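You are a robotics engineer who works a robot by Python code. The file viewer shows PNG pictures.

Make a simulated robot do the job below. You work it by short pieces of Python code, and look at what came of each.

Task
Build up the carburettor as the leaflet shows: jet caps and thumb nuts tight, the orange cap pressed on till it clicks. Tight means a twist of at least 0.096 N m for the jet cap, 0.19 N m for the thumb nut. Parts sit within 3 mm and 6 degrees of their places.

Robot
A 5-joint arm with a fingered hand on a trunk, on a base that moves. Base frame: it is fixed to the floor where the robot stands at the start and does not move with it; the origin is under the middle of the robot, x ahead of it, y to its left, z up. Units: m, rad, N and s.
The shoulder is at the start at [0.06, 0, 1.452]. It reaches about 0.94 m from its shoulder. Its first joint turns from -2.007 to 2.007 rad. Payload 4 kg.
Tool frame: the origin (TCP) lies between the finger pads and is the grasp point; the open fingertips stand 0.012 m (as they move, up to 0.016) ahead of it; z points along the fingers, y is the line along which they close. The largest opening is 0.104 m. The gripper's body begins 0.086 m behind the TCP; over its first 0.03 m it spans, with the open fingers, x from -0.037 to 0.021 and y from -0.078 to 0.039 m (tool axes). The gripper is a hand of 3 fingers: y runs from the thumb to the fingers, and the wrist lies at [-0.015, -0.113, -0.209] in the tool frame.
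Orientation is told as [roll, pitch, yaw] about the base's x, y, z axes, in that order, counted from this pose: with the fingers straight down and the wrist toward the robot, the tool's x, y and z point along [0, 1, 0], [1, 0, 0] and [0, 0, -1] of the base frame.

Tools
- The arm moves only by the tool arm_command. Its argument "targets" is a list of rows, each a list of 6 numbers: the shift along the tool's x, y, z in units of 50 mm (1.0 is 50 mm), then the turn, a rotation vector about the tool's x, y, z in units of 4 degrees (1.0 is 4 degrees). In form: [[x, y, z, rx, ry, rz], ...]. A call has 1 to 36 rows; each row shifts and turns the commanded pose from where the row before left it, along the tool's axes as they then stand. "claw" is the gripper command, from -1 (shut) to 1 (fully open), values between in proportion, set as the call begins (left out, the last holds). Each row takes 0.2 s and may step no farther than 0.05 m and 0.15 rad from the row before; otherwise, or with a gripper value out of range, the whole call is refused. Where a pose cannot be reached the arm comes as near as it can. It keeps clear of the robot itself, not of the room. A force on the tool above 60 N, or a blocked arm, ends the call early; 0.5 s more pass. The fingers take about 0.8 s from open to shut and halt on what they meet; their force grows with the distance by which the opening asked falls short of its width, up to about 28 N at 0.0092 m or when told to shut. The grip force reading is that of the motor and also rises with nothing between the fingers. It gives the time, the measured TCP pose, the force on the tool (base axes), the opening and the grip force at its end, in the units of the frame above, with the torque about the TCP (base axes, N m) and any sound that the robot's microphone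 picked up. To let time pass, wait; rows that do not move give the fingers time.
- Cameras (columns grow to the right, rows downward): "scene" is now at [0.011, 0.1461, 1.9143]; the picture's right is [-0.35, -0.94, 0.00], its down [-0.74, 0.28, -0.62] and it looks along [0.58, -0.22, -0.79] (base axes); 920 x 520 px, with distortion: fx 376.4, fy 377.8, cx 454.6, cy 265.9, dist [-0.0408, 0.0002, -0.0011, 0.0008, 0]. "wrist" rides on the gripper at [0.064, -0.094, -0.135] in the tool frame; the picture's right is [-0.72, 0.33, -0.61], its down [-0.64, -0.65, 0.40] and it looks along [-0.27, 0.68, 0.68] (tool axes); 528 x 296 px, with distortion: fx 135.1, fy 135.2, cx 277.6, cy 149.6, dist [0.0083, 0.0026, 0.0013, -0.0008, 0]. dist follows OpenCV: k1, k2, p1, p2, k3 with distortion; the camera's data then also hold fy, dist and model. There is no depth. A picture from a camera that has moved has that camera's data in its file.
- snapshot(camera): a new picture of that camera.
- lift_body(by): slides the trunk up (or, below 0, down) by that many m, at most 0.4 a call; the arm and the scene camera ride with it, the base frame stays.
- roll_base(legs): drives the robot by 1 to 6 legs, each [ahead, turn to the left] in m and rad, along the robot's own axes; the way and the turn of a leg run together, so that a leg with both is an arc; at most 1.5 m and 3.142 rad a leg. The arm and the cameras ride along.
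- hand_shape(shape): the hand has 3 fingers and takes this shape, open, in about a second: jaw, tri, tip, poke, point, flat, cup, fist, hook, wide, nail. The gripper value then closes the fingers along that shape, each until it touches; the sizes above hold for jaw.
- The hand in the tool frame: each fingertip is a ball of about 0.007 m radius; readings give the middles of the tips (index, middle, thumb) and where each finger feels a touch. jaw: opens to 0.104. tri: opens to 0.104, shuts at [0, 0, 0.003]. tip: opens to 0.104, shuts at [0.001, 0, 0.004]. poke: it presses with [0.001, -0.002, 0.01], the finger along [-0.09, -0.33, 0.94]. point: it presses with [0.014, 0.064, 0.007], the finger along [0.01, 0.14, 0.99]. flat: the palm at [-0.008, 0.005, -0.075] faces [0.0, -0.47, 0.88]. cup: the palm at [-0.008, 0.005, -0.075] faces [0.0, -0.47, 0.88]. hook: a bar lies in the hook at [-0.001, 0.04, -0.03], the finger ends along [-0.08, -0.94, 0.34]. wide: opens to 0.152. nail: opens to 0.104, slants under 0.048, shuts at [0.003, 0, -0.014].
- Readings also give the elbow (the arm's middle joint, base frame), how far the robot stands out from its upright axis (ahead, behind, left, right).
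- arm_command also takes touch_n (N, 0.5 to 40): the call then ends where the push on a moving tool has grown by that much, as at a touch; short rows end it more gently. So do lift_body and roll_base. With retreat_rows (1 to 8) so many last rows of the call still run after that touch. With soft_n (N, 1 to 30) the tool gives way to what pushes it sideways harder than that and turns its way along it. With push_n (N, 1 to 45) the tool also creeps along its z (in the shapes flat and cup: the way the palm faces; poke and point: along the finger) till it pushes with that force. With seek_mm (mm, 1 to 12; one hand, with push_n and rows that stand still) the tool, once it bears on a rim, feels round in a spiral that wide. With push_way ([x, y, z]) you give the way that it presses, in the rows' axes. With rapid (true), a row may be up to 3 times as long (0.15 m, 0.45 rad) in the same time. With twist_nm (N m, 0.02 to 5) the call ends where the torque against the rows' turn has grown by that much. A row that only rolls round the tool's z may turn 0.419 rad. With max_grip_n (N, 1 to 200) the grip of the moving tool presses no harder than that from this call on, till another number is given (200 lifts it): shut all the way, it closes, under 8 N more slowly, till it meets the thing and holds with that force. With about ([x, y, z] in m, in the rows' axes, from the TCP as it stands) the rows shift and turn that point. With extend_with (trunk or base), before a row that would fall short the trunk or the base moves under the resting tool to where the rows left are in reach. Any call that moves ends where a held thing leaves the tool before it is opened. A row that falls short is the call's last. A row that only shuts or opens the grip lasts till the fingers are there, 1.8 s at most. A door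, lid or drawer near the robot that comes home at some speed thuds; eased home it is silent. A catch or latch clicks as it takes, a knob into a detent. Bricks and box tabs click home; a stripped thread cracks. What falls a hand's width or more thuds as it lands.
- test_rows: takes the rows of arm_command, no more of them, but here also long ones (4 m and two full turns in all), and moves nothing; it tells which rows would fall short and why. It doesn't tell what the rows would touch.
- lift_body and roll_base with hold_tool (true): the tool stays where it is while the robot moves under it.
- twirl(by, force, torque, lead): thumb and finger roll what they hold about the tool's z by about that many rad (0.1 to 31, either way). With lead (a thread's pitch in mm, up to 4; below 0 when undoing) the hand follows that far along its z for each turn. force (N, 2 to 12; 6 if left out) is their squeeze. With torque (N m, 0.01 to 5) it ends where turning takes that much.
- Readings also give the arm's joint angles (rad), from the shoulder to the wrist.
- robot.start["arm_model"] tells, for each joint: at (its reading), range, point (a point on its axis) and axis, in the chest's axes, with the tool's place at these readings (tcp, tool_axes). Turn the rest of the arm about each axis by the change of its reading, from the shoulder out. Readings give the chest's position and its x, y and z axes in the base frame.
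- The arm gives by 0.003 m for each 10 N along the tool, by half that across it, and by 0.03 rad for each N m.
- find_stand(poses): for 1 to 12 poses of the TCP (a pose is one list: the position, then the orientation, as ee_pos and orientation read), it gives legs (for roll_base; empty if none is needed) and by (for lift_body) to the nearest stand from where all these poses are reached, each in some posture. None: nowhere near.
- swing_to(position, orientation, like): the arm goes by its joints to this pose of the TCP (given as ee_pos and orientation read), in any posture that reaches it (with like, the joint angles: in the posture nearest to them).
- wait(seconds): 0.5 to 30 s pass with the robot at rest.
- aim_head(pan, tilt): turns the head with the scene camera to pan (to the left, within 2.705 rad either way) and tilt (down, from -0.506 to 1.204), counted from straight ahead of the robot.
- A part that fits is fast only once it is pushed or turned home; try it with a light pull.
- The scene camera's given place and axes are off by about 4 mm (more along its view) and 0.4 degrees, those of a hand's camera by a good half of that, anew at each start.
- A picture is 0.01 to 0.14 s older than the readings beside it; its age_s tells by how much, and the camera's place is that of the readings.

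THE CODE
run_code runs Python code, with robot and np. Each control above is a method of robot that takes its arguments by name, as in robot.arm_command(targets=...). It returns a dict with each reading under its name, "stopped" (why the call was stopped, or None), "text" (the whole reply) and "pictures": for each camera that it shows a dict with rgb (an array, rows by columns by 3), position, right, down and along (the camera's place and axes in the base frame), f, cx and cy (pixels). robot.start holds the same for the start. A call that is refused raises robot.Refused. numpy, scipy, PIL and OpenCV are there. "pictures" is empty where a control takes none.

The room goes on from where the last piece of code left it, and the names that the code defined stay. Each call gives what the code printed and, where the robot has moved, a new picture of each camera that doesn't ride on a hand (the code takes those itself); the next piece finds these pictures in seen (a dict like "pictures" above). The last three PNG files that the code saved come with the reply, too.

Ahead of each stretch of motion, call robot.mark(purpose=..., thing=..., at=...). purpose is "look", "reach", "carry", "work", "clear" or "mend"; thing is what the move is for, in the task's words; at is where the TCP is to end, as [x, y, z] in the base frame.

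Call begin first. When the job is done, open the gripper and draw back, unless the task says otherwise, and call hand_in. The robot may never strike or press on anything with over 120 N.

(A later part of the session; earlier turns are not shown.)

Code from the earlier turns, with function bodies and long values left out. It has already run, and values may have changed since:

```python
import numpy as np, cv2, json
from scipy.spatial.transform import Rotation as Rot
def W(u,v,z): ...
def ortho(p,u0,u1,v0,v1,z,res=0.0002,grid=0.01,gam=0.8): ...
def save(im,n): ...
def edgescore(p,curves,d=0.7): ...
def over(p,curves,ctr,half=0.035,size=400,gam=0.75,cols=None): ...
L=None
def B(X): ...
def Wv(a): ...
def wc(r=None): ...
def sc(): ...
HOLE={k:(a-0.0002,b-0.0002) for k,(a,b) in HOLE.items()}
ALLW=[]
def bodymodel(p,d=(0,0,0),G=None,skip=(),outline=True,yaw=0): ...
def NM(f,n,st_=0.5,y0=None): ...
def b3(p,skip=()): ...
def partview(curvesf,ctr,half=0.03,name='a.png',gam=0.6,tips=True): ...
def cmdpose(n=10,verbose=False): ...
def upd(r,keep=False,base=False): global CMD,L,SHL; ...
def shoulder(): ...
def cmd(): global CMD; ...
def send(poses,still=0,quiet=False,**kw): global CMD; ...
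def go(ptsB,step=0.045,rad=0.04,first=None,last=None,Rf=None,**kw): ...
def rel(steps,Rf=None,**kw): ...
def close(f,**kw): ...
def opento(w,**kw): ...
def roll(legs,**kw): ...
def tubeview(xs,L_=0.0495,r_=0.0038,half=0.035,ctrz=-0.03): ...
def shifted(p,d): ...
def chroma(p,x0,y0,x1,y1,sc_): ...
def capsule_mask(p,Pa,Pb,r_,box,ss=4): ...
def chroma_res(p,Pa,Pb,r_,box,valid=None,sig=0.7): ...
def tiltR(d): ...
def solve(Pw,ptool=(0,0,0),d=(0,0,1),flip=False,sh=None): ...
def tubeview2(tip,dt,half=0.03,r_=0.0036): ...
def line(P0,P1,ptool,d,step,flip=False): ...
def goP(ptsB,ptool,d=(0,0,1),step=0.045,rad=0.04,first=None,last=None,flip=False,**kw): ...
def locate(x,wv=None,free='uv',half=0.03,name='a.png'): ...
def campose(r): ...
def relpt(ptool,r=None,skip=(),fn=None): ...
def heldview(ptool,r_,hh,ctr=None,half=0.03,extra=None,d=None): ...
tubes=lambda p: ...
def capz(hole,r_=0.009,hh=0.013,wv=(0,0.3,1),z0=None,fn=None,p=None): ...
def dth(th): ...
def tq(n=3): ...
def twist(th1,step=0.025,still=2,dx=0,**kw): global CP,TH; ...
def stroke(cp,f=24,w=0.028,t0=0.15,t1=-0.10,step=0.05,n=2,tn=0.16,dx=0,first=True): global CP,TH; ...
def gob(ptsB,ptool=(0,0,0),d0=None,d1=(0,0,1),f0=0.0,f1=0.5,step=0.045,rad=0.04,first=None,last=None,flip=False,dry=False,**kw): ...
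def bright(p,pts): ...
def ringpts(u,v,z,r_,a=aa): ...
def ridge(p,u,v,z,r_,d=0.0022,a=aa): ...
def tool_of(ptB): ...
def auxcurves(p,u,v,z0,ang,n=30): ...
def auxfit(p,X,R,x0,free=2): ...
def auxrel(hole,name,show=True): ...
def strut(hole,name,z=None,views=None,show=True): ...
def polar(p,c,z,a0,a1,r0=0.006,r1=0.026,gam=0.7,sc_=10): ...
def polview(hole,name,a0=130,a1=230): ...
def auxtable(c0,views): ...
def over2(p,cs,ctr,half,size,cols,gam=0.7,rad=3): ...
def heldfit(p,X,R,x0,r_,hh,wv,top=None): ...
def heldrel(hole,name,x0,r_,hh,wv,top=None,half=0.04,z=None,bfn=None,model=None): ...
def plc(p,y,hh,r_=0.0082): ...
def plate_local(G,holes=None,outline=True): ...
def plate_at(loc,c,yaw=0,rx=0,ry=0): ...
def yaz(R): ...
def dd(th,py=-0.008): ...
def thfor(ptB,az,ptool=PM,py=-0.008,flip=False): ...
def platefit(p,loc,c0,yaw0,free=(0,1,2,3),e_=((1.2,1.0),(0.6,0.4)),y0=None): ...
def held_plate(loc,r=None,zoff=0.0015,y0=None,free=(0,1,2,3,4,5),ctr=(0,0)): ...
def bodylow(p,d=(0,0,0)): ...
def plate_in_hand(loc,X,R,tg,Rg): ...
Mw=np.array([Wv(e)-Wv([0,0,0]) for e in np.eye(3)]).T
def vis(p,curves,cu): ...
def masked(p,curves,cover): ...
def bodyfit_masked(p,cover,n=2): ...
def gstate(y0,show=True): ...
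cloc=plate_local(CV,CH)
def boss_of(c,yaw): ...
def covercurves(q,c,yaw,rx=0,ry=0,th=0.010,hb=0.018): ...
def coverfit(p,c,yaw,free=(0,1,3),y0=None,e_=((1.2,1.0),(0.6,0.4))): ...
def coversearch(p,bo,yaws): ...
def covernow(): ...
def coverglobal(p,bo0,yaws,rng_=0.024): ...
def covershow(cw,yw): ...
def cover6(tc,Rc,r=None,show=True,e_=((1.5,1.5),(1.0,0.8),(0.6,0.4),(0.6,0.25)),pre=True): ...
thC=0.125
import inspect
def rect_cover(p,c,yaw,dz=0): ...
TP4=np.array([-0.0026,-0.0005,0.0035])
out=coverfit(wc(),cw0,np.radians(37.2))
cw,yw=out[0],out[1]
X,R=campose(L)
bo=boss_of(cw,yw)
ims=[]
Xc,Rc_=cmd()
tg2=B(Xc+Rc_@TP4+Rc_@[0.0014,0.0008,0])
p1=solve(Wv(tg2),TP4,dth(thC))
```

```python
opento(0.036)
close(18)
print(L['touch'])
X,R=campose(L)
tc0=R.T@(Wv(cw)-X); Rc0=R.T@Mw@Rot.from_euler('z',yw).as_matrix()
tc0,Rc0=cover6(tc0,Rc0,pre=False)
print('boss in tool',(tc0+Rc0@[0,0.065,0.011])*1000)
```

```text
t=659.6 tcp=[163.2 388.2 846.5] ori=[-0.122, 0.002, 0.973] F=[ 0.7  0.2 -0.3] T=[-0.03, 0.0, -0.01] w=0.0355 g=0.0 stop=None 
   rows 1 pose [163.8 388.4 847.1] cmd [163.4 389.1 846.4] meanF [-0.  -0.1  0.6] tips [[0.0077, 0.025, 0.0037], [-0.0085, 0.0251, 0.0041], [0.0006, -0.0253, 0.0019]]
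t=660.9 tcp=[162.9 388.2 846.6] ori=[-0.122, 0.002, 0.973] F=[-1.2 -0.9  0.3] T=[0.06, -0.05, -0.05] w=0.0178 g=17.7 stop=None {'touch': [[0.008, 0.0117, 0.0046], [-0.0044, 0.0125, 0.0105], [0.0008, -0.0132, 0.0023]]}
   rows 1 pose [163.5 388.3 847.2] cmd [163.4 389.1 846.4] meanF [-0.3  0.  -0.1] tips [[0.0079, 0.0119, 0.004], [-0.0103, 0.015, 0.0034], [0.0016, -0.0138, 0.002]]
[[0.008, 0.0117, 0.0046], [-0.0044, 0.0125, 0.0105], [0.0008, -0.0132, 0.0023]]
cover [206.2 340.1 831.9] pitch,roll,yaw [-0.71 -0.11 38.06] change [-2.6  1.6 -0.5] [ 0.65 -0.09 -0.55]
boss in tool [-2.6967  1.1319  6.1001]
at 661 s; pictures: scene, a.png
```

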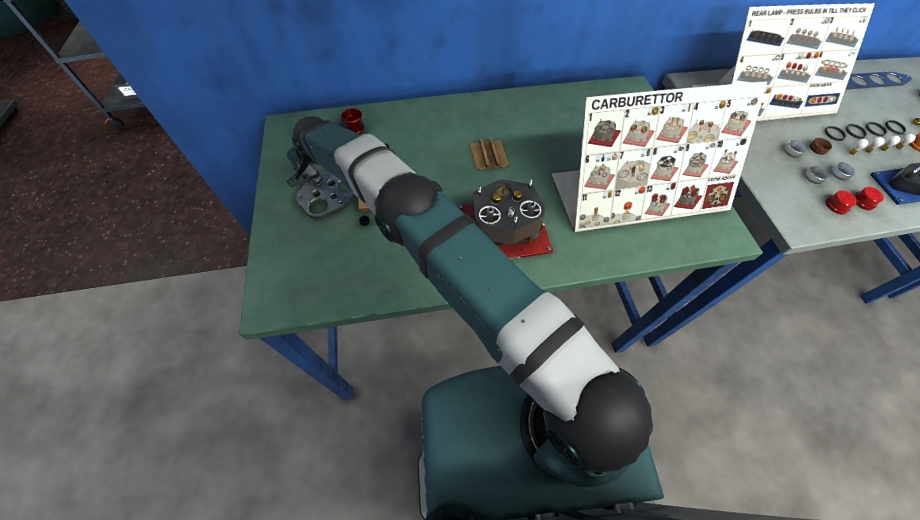

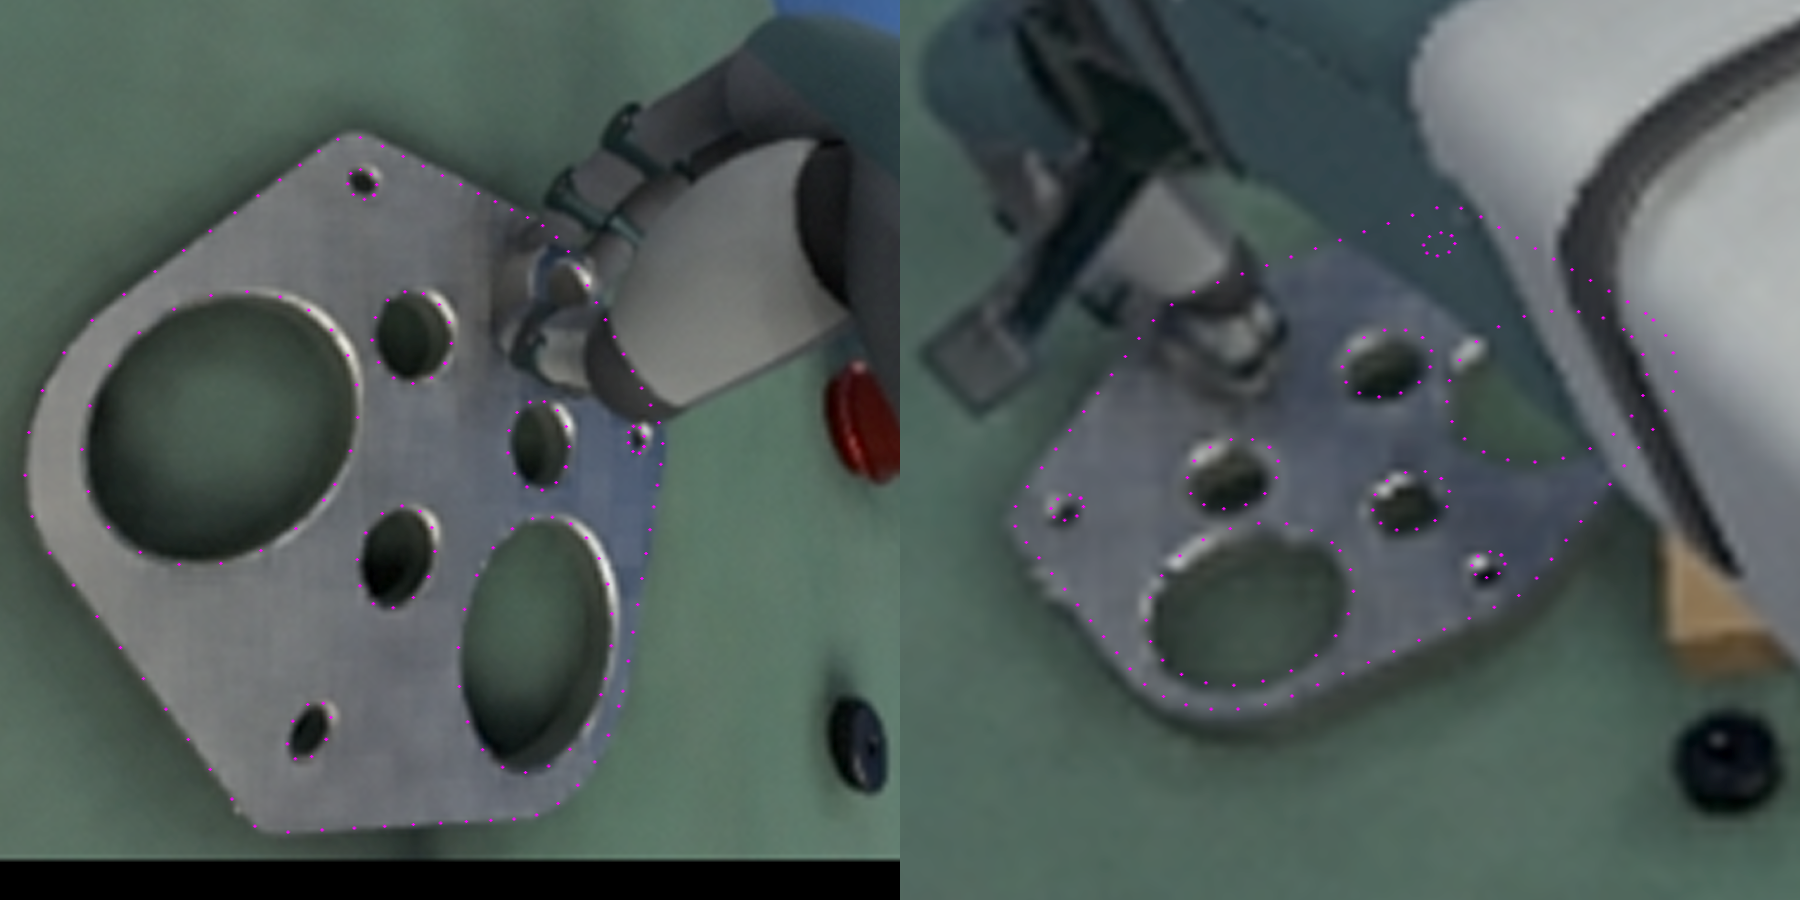

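```python
up=tg2+[0,0,0.025]
robot.mark(purpose='carry',thing='cover',at=[float(a) for a in solve(Wv([0.6108,0.2155,0.94]),TP4,dth(0.1))[0]])
goP([up],TP4,dth(thC),step=0.009,first=0.004,still=1,max_grip_n=21)
print(L['touch'])
tc1,Rc1=cover6(tc0,Rc0)
print('boss in tool',(tc1+Rc1@[0,0.065,0.011])*1000)
```

```text
t=662.9 tcp=[164.3 388.6 871.2] ori=[-0.124, -0.003, 0.972] F=[-1.4 -0.  -4.1] T=[0.14, -0.06, -0.01] w=0.0135 g=21.5 stop=None {'touch': [[0.0057, 0.011, 0.0101], [-0.0059, 0.0124, 0.0111], [0.0018, -0.011, 0.0021]]}
   rows 6 pose [164.1 389.2 871.3] cmd [163.4 389.1 871.4] meanF  tips [[0.0086, 0.01, 0.0025], [-0.0094, 0.0147, 0.0037], [0.0028, -0.0119, 0.0017]]
[[0.0057, 0.011, 0.0101], [-0.0059, 0.0124, 0.0111], [0.0018, -0.011, 0.0021]]
cover [206.3 342.6 851.8] pitch,roll,yaw [ 2.03  4.43 38.04] change [-1.9 -0.1  0.7] [-2.58  4.4   0.41]
boss in tool [-4.5624  0.9825  6.8301]
at 663 s; pictures: scene, a.png
```

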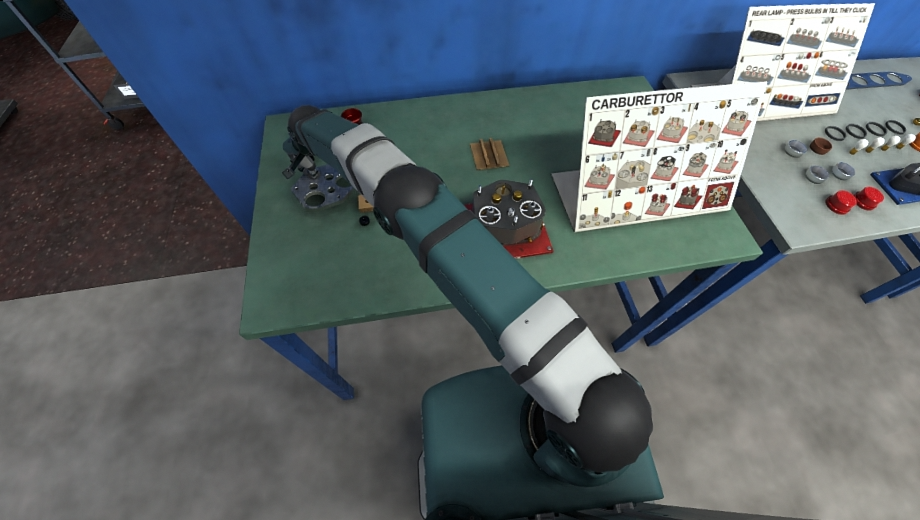

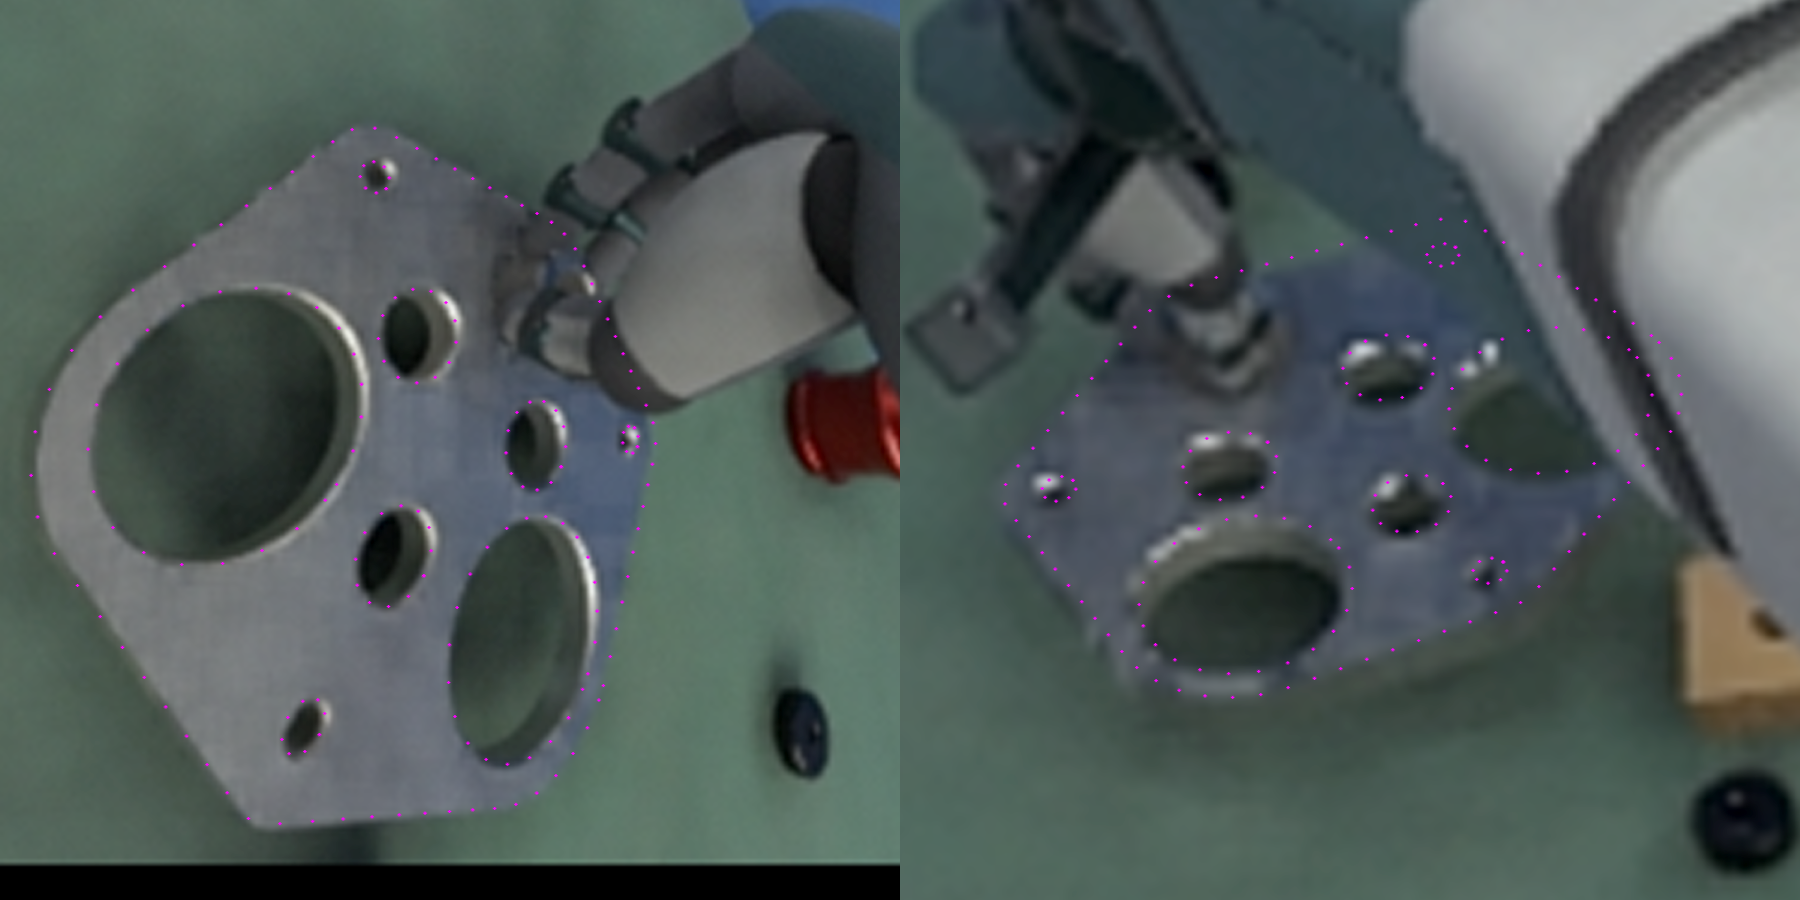

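```python
BP=tc1+Rc1@[0,0.065,0.011]   # boss point in the tool as seen
goP([[0.185,0.378,0.915],[0.40,0.275,0.984],[0.6108,0.2155,0.984]],BP,dth(thC),step=0.034,rad=0.06,first=0.008,last=0.008,still=1)
print(L['touch'])
tc2,Rc2=cover6(tc1,Rc1)
print('boss in tool',(tc2+Rc2@[0,0.065,0.011])*1000)
```

```text
t=667.0 tcp=[604.9 212.5 989.7] ori=[-0.124, 0.002, 0.366] F=[ 0.3 -0.8 -4.5] T=[0.03, -0.11, 0.0] w=0.0125 g=20.8 stop=None {'touch': [[0.0047, 0.0116, 0.0108], [-0.0047, 0.0149, 0.0112], [0.0023, -0.0112, 0.0031]]}
   rows 19 pose [605.1 213.  991. ] cmd [605.5 214.1 990.2] meanF  tips [[0.0081, 0.0101, 0.0035], [-0.0091, 0.0154, 0.0048], [0.0028, -0.0119, 0.0017]]
[[0.0047, 0.0116, 0.0108], [-0.0047, 0.0149, 0.0112], [0.0023, -0.0112, 0.0031]]
cover [613.8 150.1 971.5] pitch,roll,yaw [ 0.75 10.87  3.78] change [-0.8 -0.1  3. ] [ 0.77  6.65 -0.56]
boss in tool [-5.3234  0.9144  9.8044]
at 667 s; pictures: scene, a.png
```

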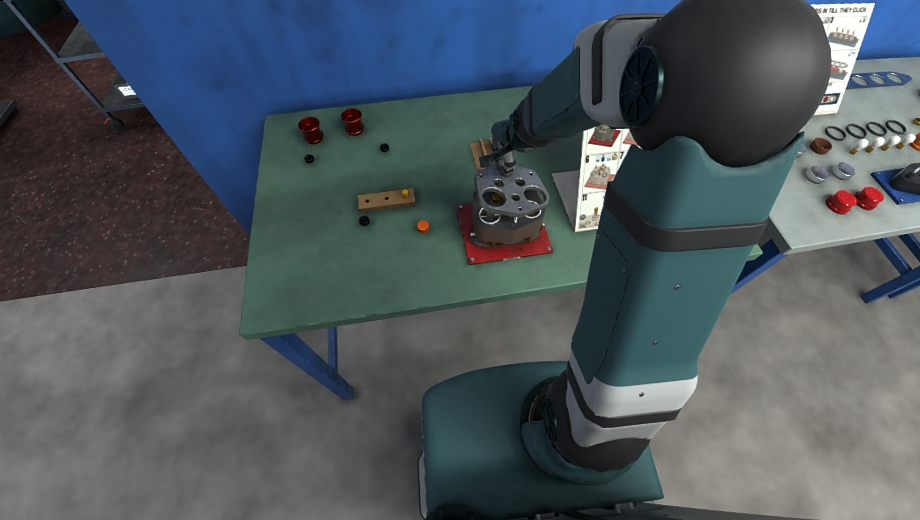

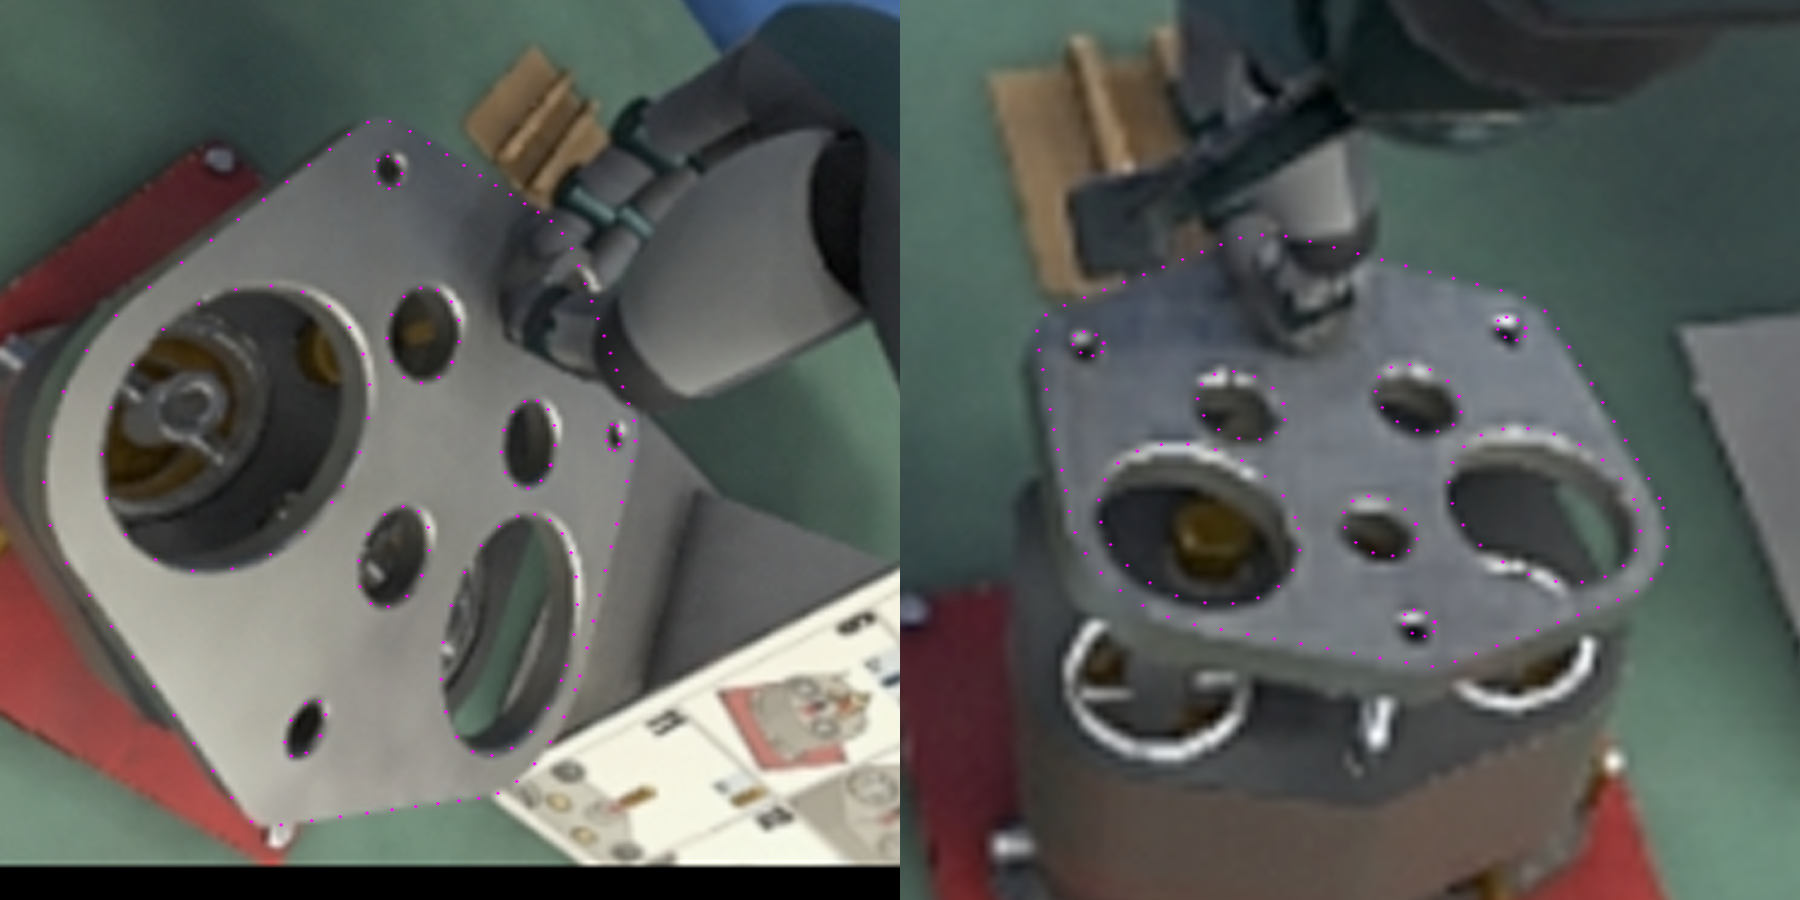

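```python
p=wc();X,R=campose(L)
cov=plate_in_hand(cloc,X,R,tc2,Rc2)
b=bodyfit_masked(p,cov);print('body offset (wrist)',b)
ps=sc();bs=bodyfit_masked(ps,cov);print('body offset (scene)',bs)
BP=tc2+Rc2@[0,0.065,0.011];print('boss seen',B(X+R@BP)*1000,'by cmd',B(cmd()[0]+cmd()[1]@BP)*1000)
ims=[]
for q,b_ in((p,b),(ps,bs)):
    base=bodymodel(q,d=np.r_[b_*1e-3,0]);m=masked(q,base,cov);cs=[c_[s_] for c_,s_ in m]
    ims.append(over(q,cs,W(0.61,0.16,0.93),0.12,900,gam=0.7))
save(np.hstack(ims),'a.png')
```

```text
body offset (wrist) [2.1666 0.6155]
body offset (scene) [-0.5605  0.4074]
boss seen [611.7321 214.9075 983.184 ] by cmd [611.9276 215.5246 981.1437]
at 667 s; pictures: a.png
```

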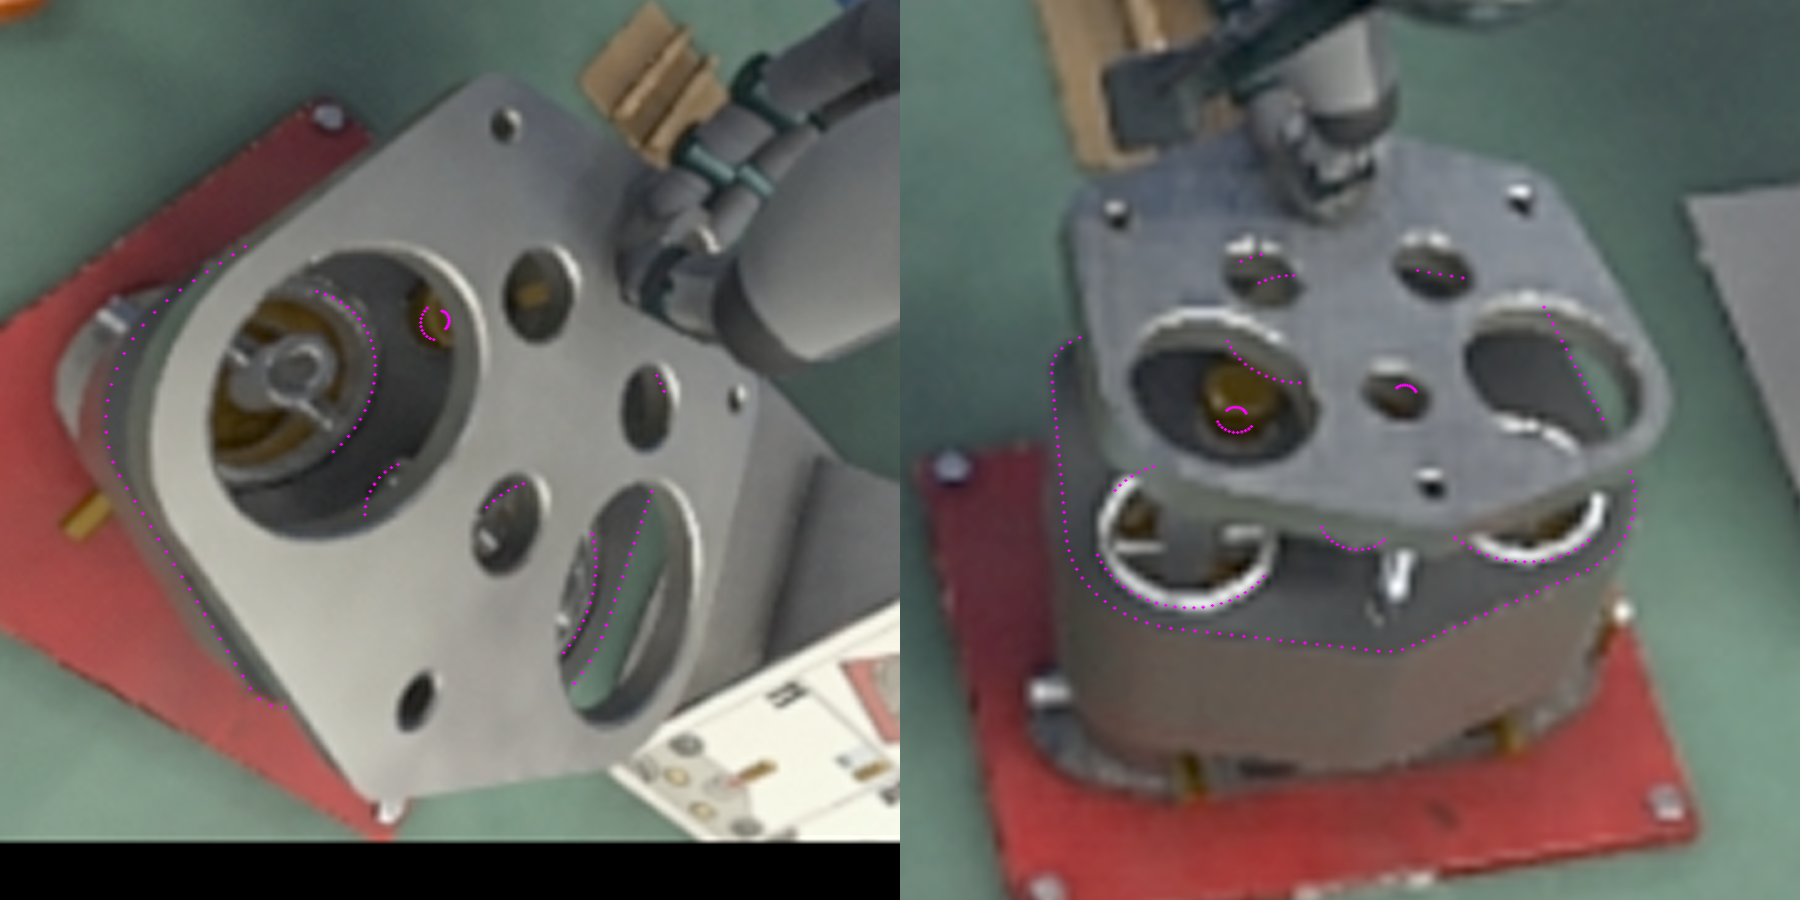

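```python
th_=0.082
ps=[solve(Wv([0.6145,0.2125,0.9795]),BP,dth(0.10)),solve(Wv([0.6160,0.2115,0.9765]),BP,dth(th_))]
for z_,u_ in((0.9725,0.6152),(0.9685,0.6140),(0.9650,0.6128),(0.9622,0.6123)):
    ps.append(solve(Wv([u_,0.2115,z_]),BP,dth(th_)))
send(ps,touch_n=6.0)
print(L['touch'])
tc3,Rc3=cover6(tc2,Rc2)
print('boss in tool',(tc3+Rc3@[0,0.065,0.011])*1000)
```

```text
t=669.0 tcp=[608.5 209.3 975.3] ori=[-0.082, 0.003, 0.297] F=[ 0.5 -0.2 -1.2] T=[-0.05, -0.14, -0.02] w=0.0124 g=21.2 stop=stopped in row 6: the force on the tool changed by as much as was asked; the commanded pose now lies on the row's line, as far along as the tool got {'touch': [[0.0048, 0.0106, 0.0076], [-0.0046, 0.0141, 0.011], [0.0018, -0.0116, 0.002]]}
   rows 6 pose [608.2 209.1 975.6] cmd None meanF  tips [[0.0084, 0.0088, 0.0029], [-0.0091, 0.0154, 0.0048], [0.0028, -0.0119, 0.0017]]
[[0.0048, 0.0106, 0.0076], [-0.0046, 0.0141, 0.011], [0.0018, -0.0116, 0.002]]
cover [617.4 144.5 960.1] pitch,roll,yaw [-3.04 -0.01  2.63] change [-0.6 -0.1 -0.9] [  3.35 -13.46  -3.55]
boss in tool [-5.9397  0.8306  8.8826]
at 669 s; pictures: scene, a.png
```

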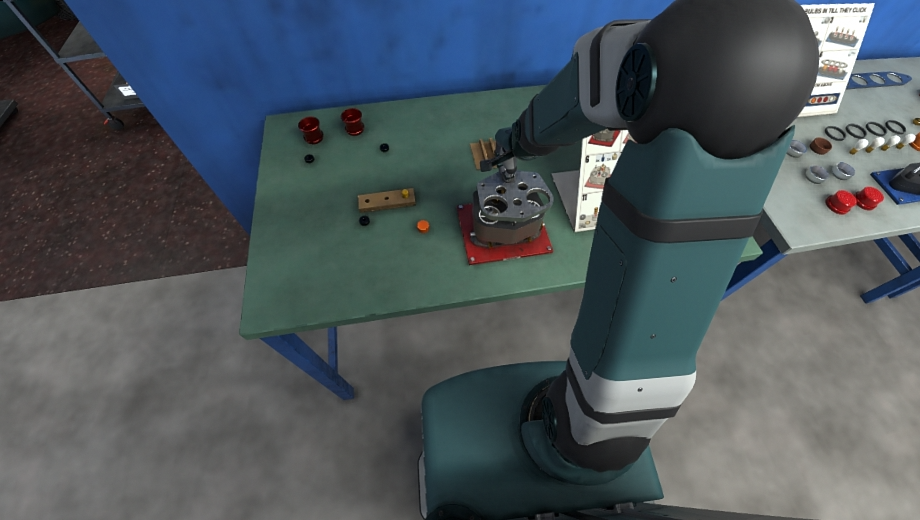

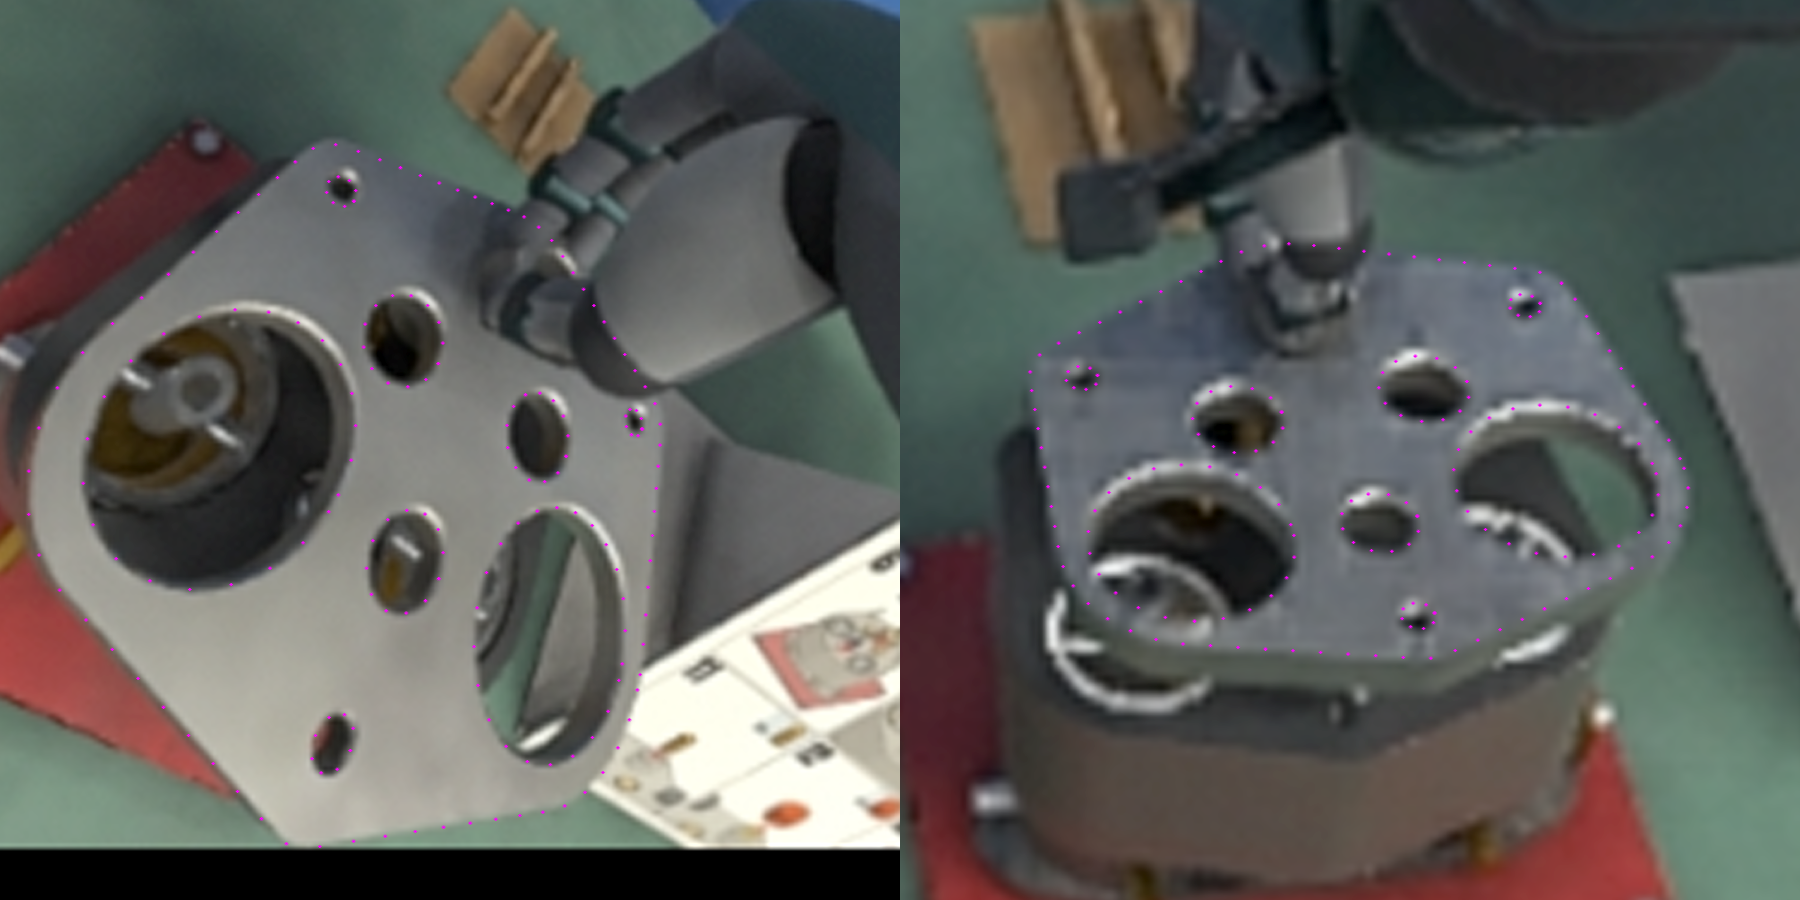

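```python
p=wc();ps=sc();X,R=campose(L)
# red base plate outline from earlier wrist pictures
ks=[i for i,r in enumerate(ALLW) if 556<r['time']<584];print([(i,ALLW[i]['time'],np.round(B(np.array(ALLW[i]['ee_pos']))*1000).tolist()) for i in ks])
ims=[ortho(q,0.49,0.73,0.03,0.29,0.828,res=0.0004) for q in (wc(ALLW[ks[-1]]),p,ps)]
print(type(ims[0]),np.shape(ims[0]))
save(np.hstack([np.array(i) for i in ims]),'a.png')
```

```text
[(143, 556.3, [160.0, 80.0, 850.0]), (144, 557.6, [160.0, 80.0, 850.0]), (145, 558.0, [160.0, 80.0, 850.0]), (146, 562.0, [611.0, 149.0, 957.0]), (147, 564.1, [612.0, 148.0, 936.0]), (148, 565.1, [612.0, 149.0, 935.0]), (149, 566.2, [611.0, 148.0, 974.0]), (150, 568.6, [632.0, 400.0, 858.0]), (151, 569.8, [631.0, 401.0, 839.0]), (152, 571.1, [631.0, 400.0, 839.0]), (153, 572.5, [631.0, 399.0, 904.0]), (154, 575.5, [609.0, 150.0, 950.0]), (155, 577.2, [611.0, 150.0, 940.0]), (156, 578.6, [613.0, 150.0, 938.0]), (157, 580.5, [611.0, 150.0, 923.0]), (158, 581.8, [611.0, 150.0, 923.0])]
<class 'numpy.ndarray'> (650, 600, 3)
at 669 s; pictures: a.png
```

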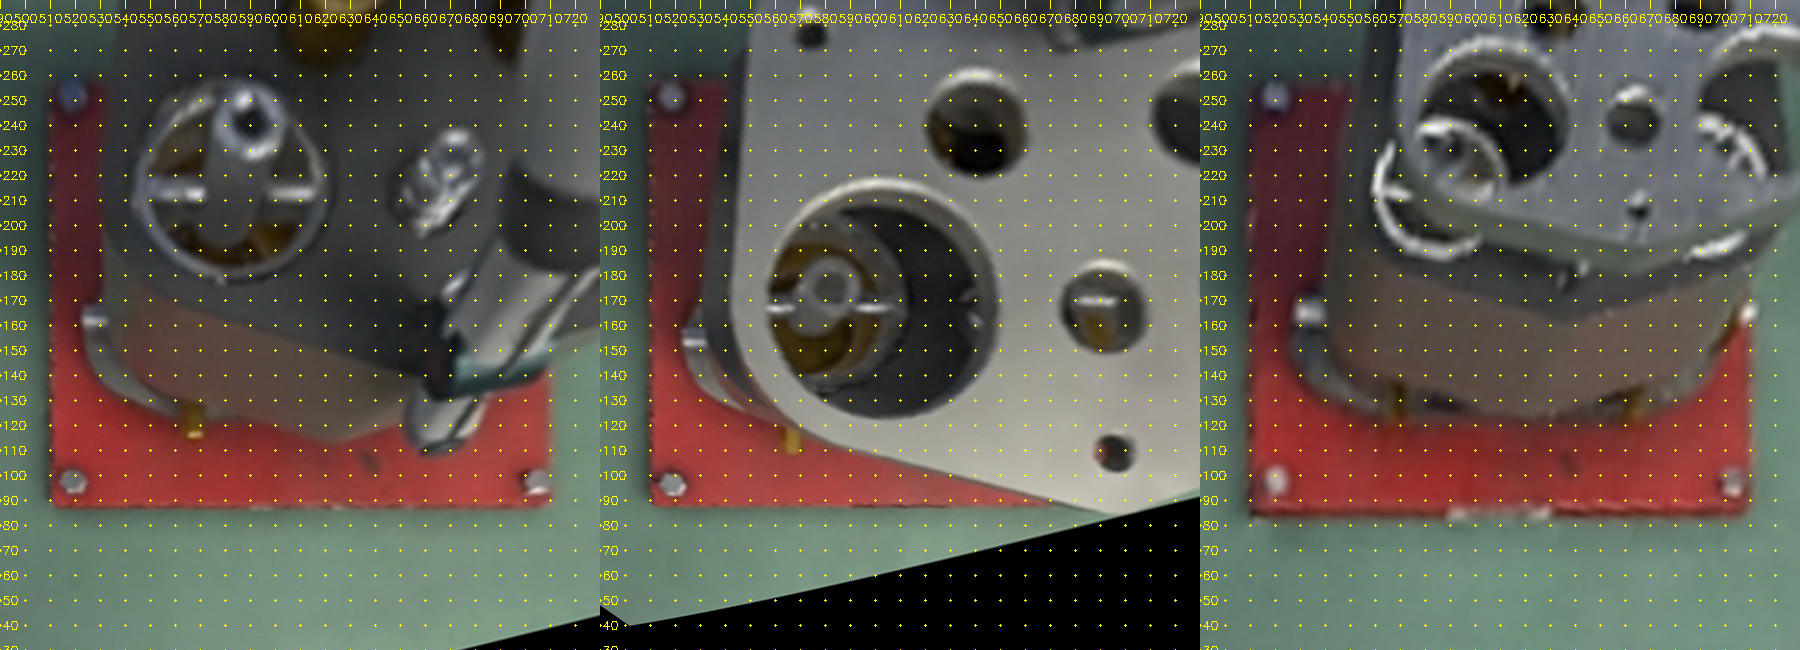

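```python
def cover_world(tc,Rc,r=None):
    X,R=campose(r or L);return B(X+R@tc),Rot.from_matrix(Mw.T@R@Rc).as_euler('xyz')
def holes_off(c,e,dz=-0.0083):
    Rm=Rot.from_euler('xyz',e).as_matrix();o={}
    for n,l in(('studL',(-0.058,0.058)),('studR',(0.058,0.058)),('studF',(0,-0.034))):
        q=c+Rm@[l[0],l[1],dz];o[n]=np.round(np.r_[q[:2]-HOLE[n],q[2]-0.9446]*1000,1)
    return o
def joint_cover(c,e,views,w=None,free=range(6)):
    free=list(free)
    def cur(y):
        z=np.zeros(6);z[free]=y;return c+z[:3]*1e-3,e+z[3:]*0.015
    def f(y,d):
        c_,e_=cur(y);cu=plate_at(cloc,c_,e_[2],e_[0],e_[1])
        return -sum(edgescore(q,cu,d)*(w[i] if w else 1) for i,q in enumerate(views))
    y=NM(lambda y:f(y,1.0),len(free),0.8);y=NM(lambda y:f(y,0.6),len(free),0.4,y);y=NM(lambda y:f(y,0.6),len(free),0.2,y)
    return cur(y)
def cover_report(tc,Rc,show=True):
    p=wc();ps=sc();X,R=campose(L);cov=plate_in_hand(cloc,X,R,tc,Rc)
    bw=bodyfit_masked(p,cov);bs=bodyfit_masked(ps,cov);print('body w',bw,'s',bs)
    qw=shifted(p,np.r_[bw,0]);qs=shifted(ps,np.r_[bs,0]);c,e=cover_world(tc,Rc);res={}
    for n,v in(('wrist',[qw]),('scene',[qs]),('both',[qw,qs])):
        c0=c-np.r_[bw,0]*1e-3
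        c_,e_=joint_cover(c0,e,v);res[n]=(c_,e_);print(n,np.round(c_*1000,1),np.round(np.degrees(e_),2),holes_off(c_,e_))
    if show:
        c_,e_=res['both'];cu=plate_at(cloc,c_,e_[2],e_[0],e_[1]);ims=[]
        for q in(qw,qs):
            m=[c2[s_] for c2,s_ in masked(q,bodymodel(q,skip=('jetL','jetR','pump'))+bodylow(q),cu)]
            ims.append(over(q,[a[::2] for a in cu]+m,W(0.61,0.17,c_[2]),0.11,900,gam=0.75,cols=[(255,0,255)]*len(cu)+[(0,255,255)]*len(m)))
        save(np.hstack(ims),'a.png')
    return res
res=cover_report(tc3,Rc3)
```

```text
body w [-0.286   2.1123] s [-0.0342  0.3449]
wrist [617.7 142.3 960.1] [-2.73  0.09  2.66] {'studL': array([  4.3, -11.3,   4.6]), 'studR': array([ 4.3, -6.1,  4.4]), 'studF': array([ 8.7, -8.5,  8.9])}
scene [618.  144.6 957.1] [-2.58 -0.51  2.37] {'studL': array([ 5. , -8.6,  1.1]), 'studR': array([ 5. , -4.1,  2.2]), 'studF': array([ 8.9, -6.2,  5.8])}
both [617.5 142.3 960.2] [-2.81  0.01  2.66] {'studL': array([  4.1, -11.3,   4.5]), 'studR': array([ 4.1, -6.1,  4.4]), 'studF': array([ 8.5, -8.5,  9. ])}
at 669 s; pictures: a.png
```

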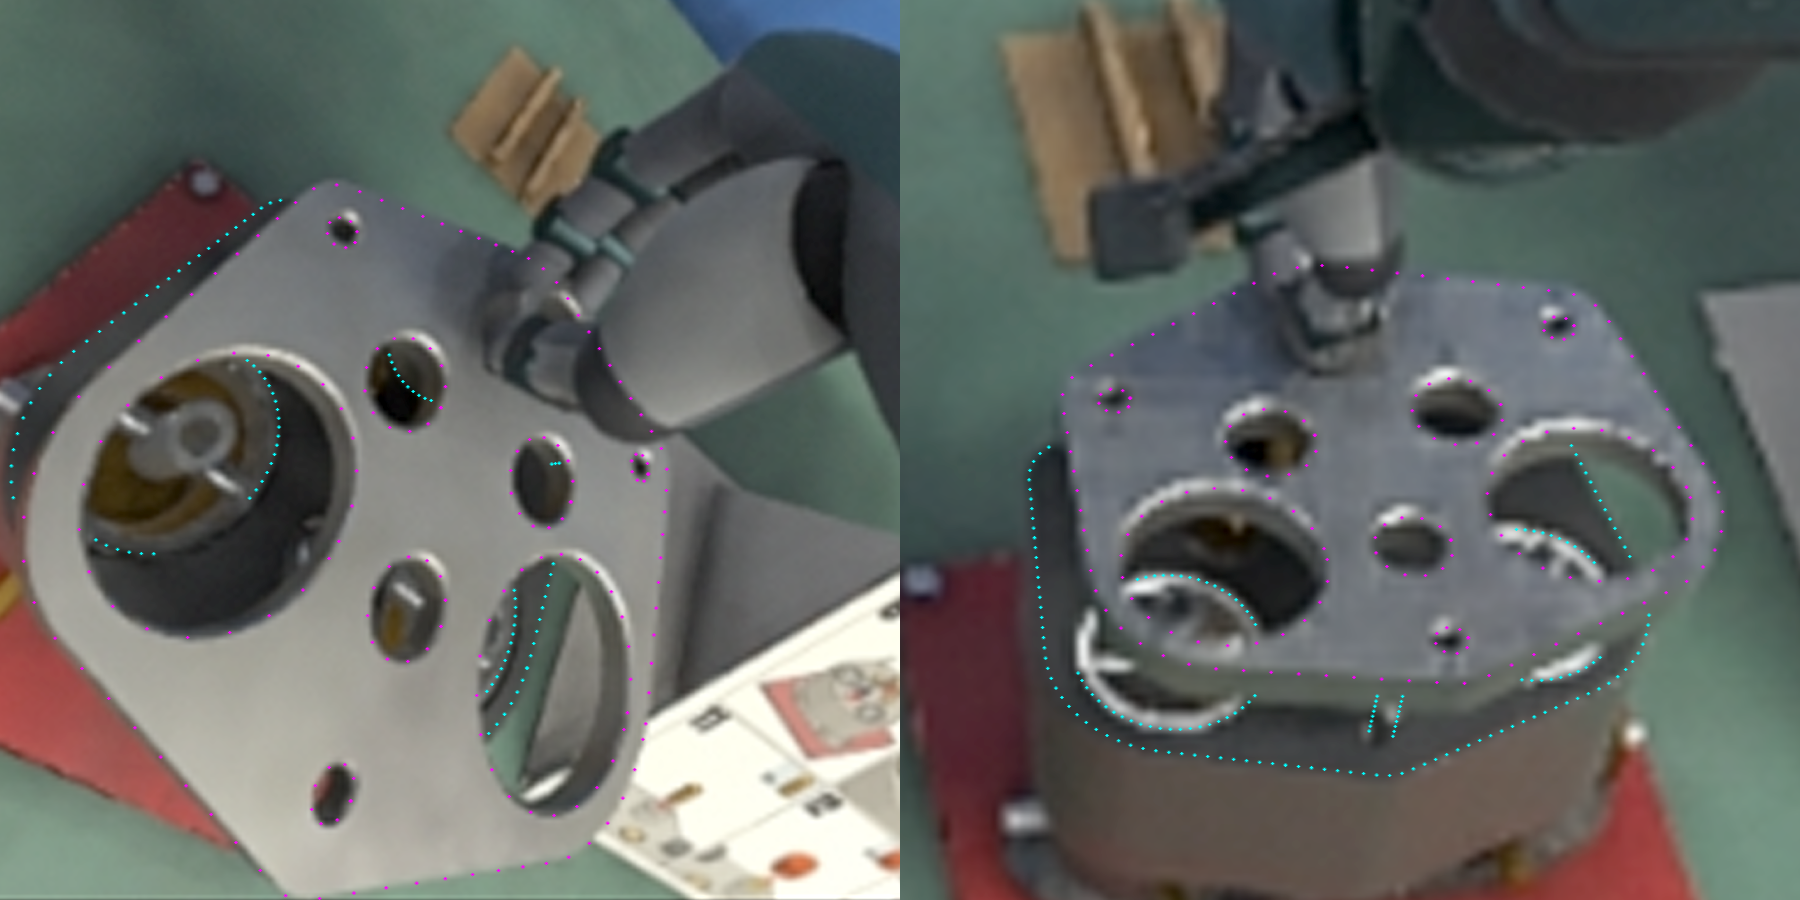

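```python
BP=tc3+Rc3@[0,0.065,0.011]
X0,R0=cmd();b0=B(X0+R0@BP);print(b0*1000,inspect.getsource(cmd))
d0=R0.T@[0,0,-1.];print(d0)
robot.mark(purpose='carry',thing='cover',at=[float(a) for a in X0+Wv([-0.004,0.007,-0.027])-Wv([0,0,0])])
ps=[]
for f in (0.25,0.6,0.85,1.0):
    d_=d0+(np.array([np.sin(0.046),d0[1],1.0])-d0)*f
    ps.append(solve(Wv(b0+np.array([-0.0041,0.0066,0])*f),BP,d_/np.linalg.norm(d_)))
send(ps,still=1)
print(L['touch'])
tc4,Rc4=cover6(tc3,Rc3,show=False)
print('boss in tool',(tc4+Rc4@[0,0.065,0.011])*1000)
res=cover_report(tc4,Rc4)
```

```text
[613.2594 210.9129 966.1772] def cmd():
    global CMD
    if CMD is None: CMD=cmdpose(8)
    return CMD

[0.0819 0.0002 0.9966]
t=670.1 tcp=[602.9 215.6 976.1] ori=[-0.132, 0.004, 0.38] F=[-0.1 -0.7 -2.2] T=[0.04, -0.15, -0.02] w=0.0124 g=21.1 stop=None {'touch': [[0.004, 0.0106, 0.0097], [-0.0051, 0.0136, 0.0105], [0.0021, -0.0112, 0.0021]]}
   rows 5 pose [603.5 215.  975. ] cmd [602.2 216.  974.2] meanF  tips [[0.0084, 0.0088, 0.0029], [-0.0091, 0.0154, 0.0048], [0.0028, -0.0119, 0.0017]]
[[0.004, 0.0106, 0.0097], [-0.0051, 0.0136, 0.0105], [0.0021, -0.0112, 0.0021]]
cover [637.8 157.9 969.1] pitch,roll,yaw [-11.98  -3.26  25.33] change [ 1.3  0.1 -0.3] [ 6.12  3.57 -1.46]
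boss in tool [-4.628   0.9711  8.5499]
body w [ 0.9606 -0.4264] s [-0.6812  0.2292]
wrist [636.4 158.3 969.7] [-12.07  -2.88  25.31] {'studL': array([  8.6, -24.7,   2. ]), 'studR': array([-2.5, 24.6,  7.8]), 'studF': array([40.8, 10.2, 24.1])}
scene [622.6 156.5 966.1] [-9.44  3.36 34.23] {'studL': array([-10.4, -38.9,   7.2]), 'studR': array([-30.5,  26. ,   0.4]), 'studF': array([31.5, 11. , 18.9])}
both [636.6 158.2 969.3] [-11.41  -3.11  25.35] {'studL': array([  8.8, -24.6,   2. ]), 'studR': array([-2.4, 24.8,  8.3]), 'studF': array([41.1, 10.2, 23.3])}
at 670 s; pictures: scene, a.png
```

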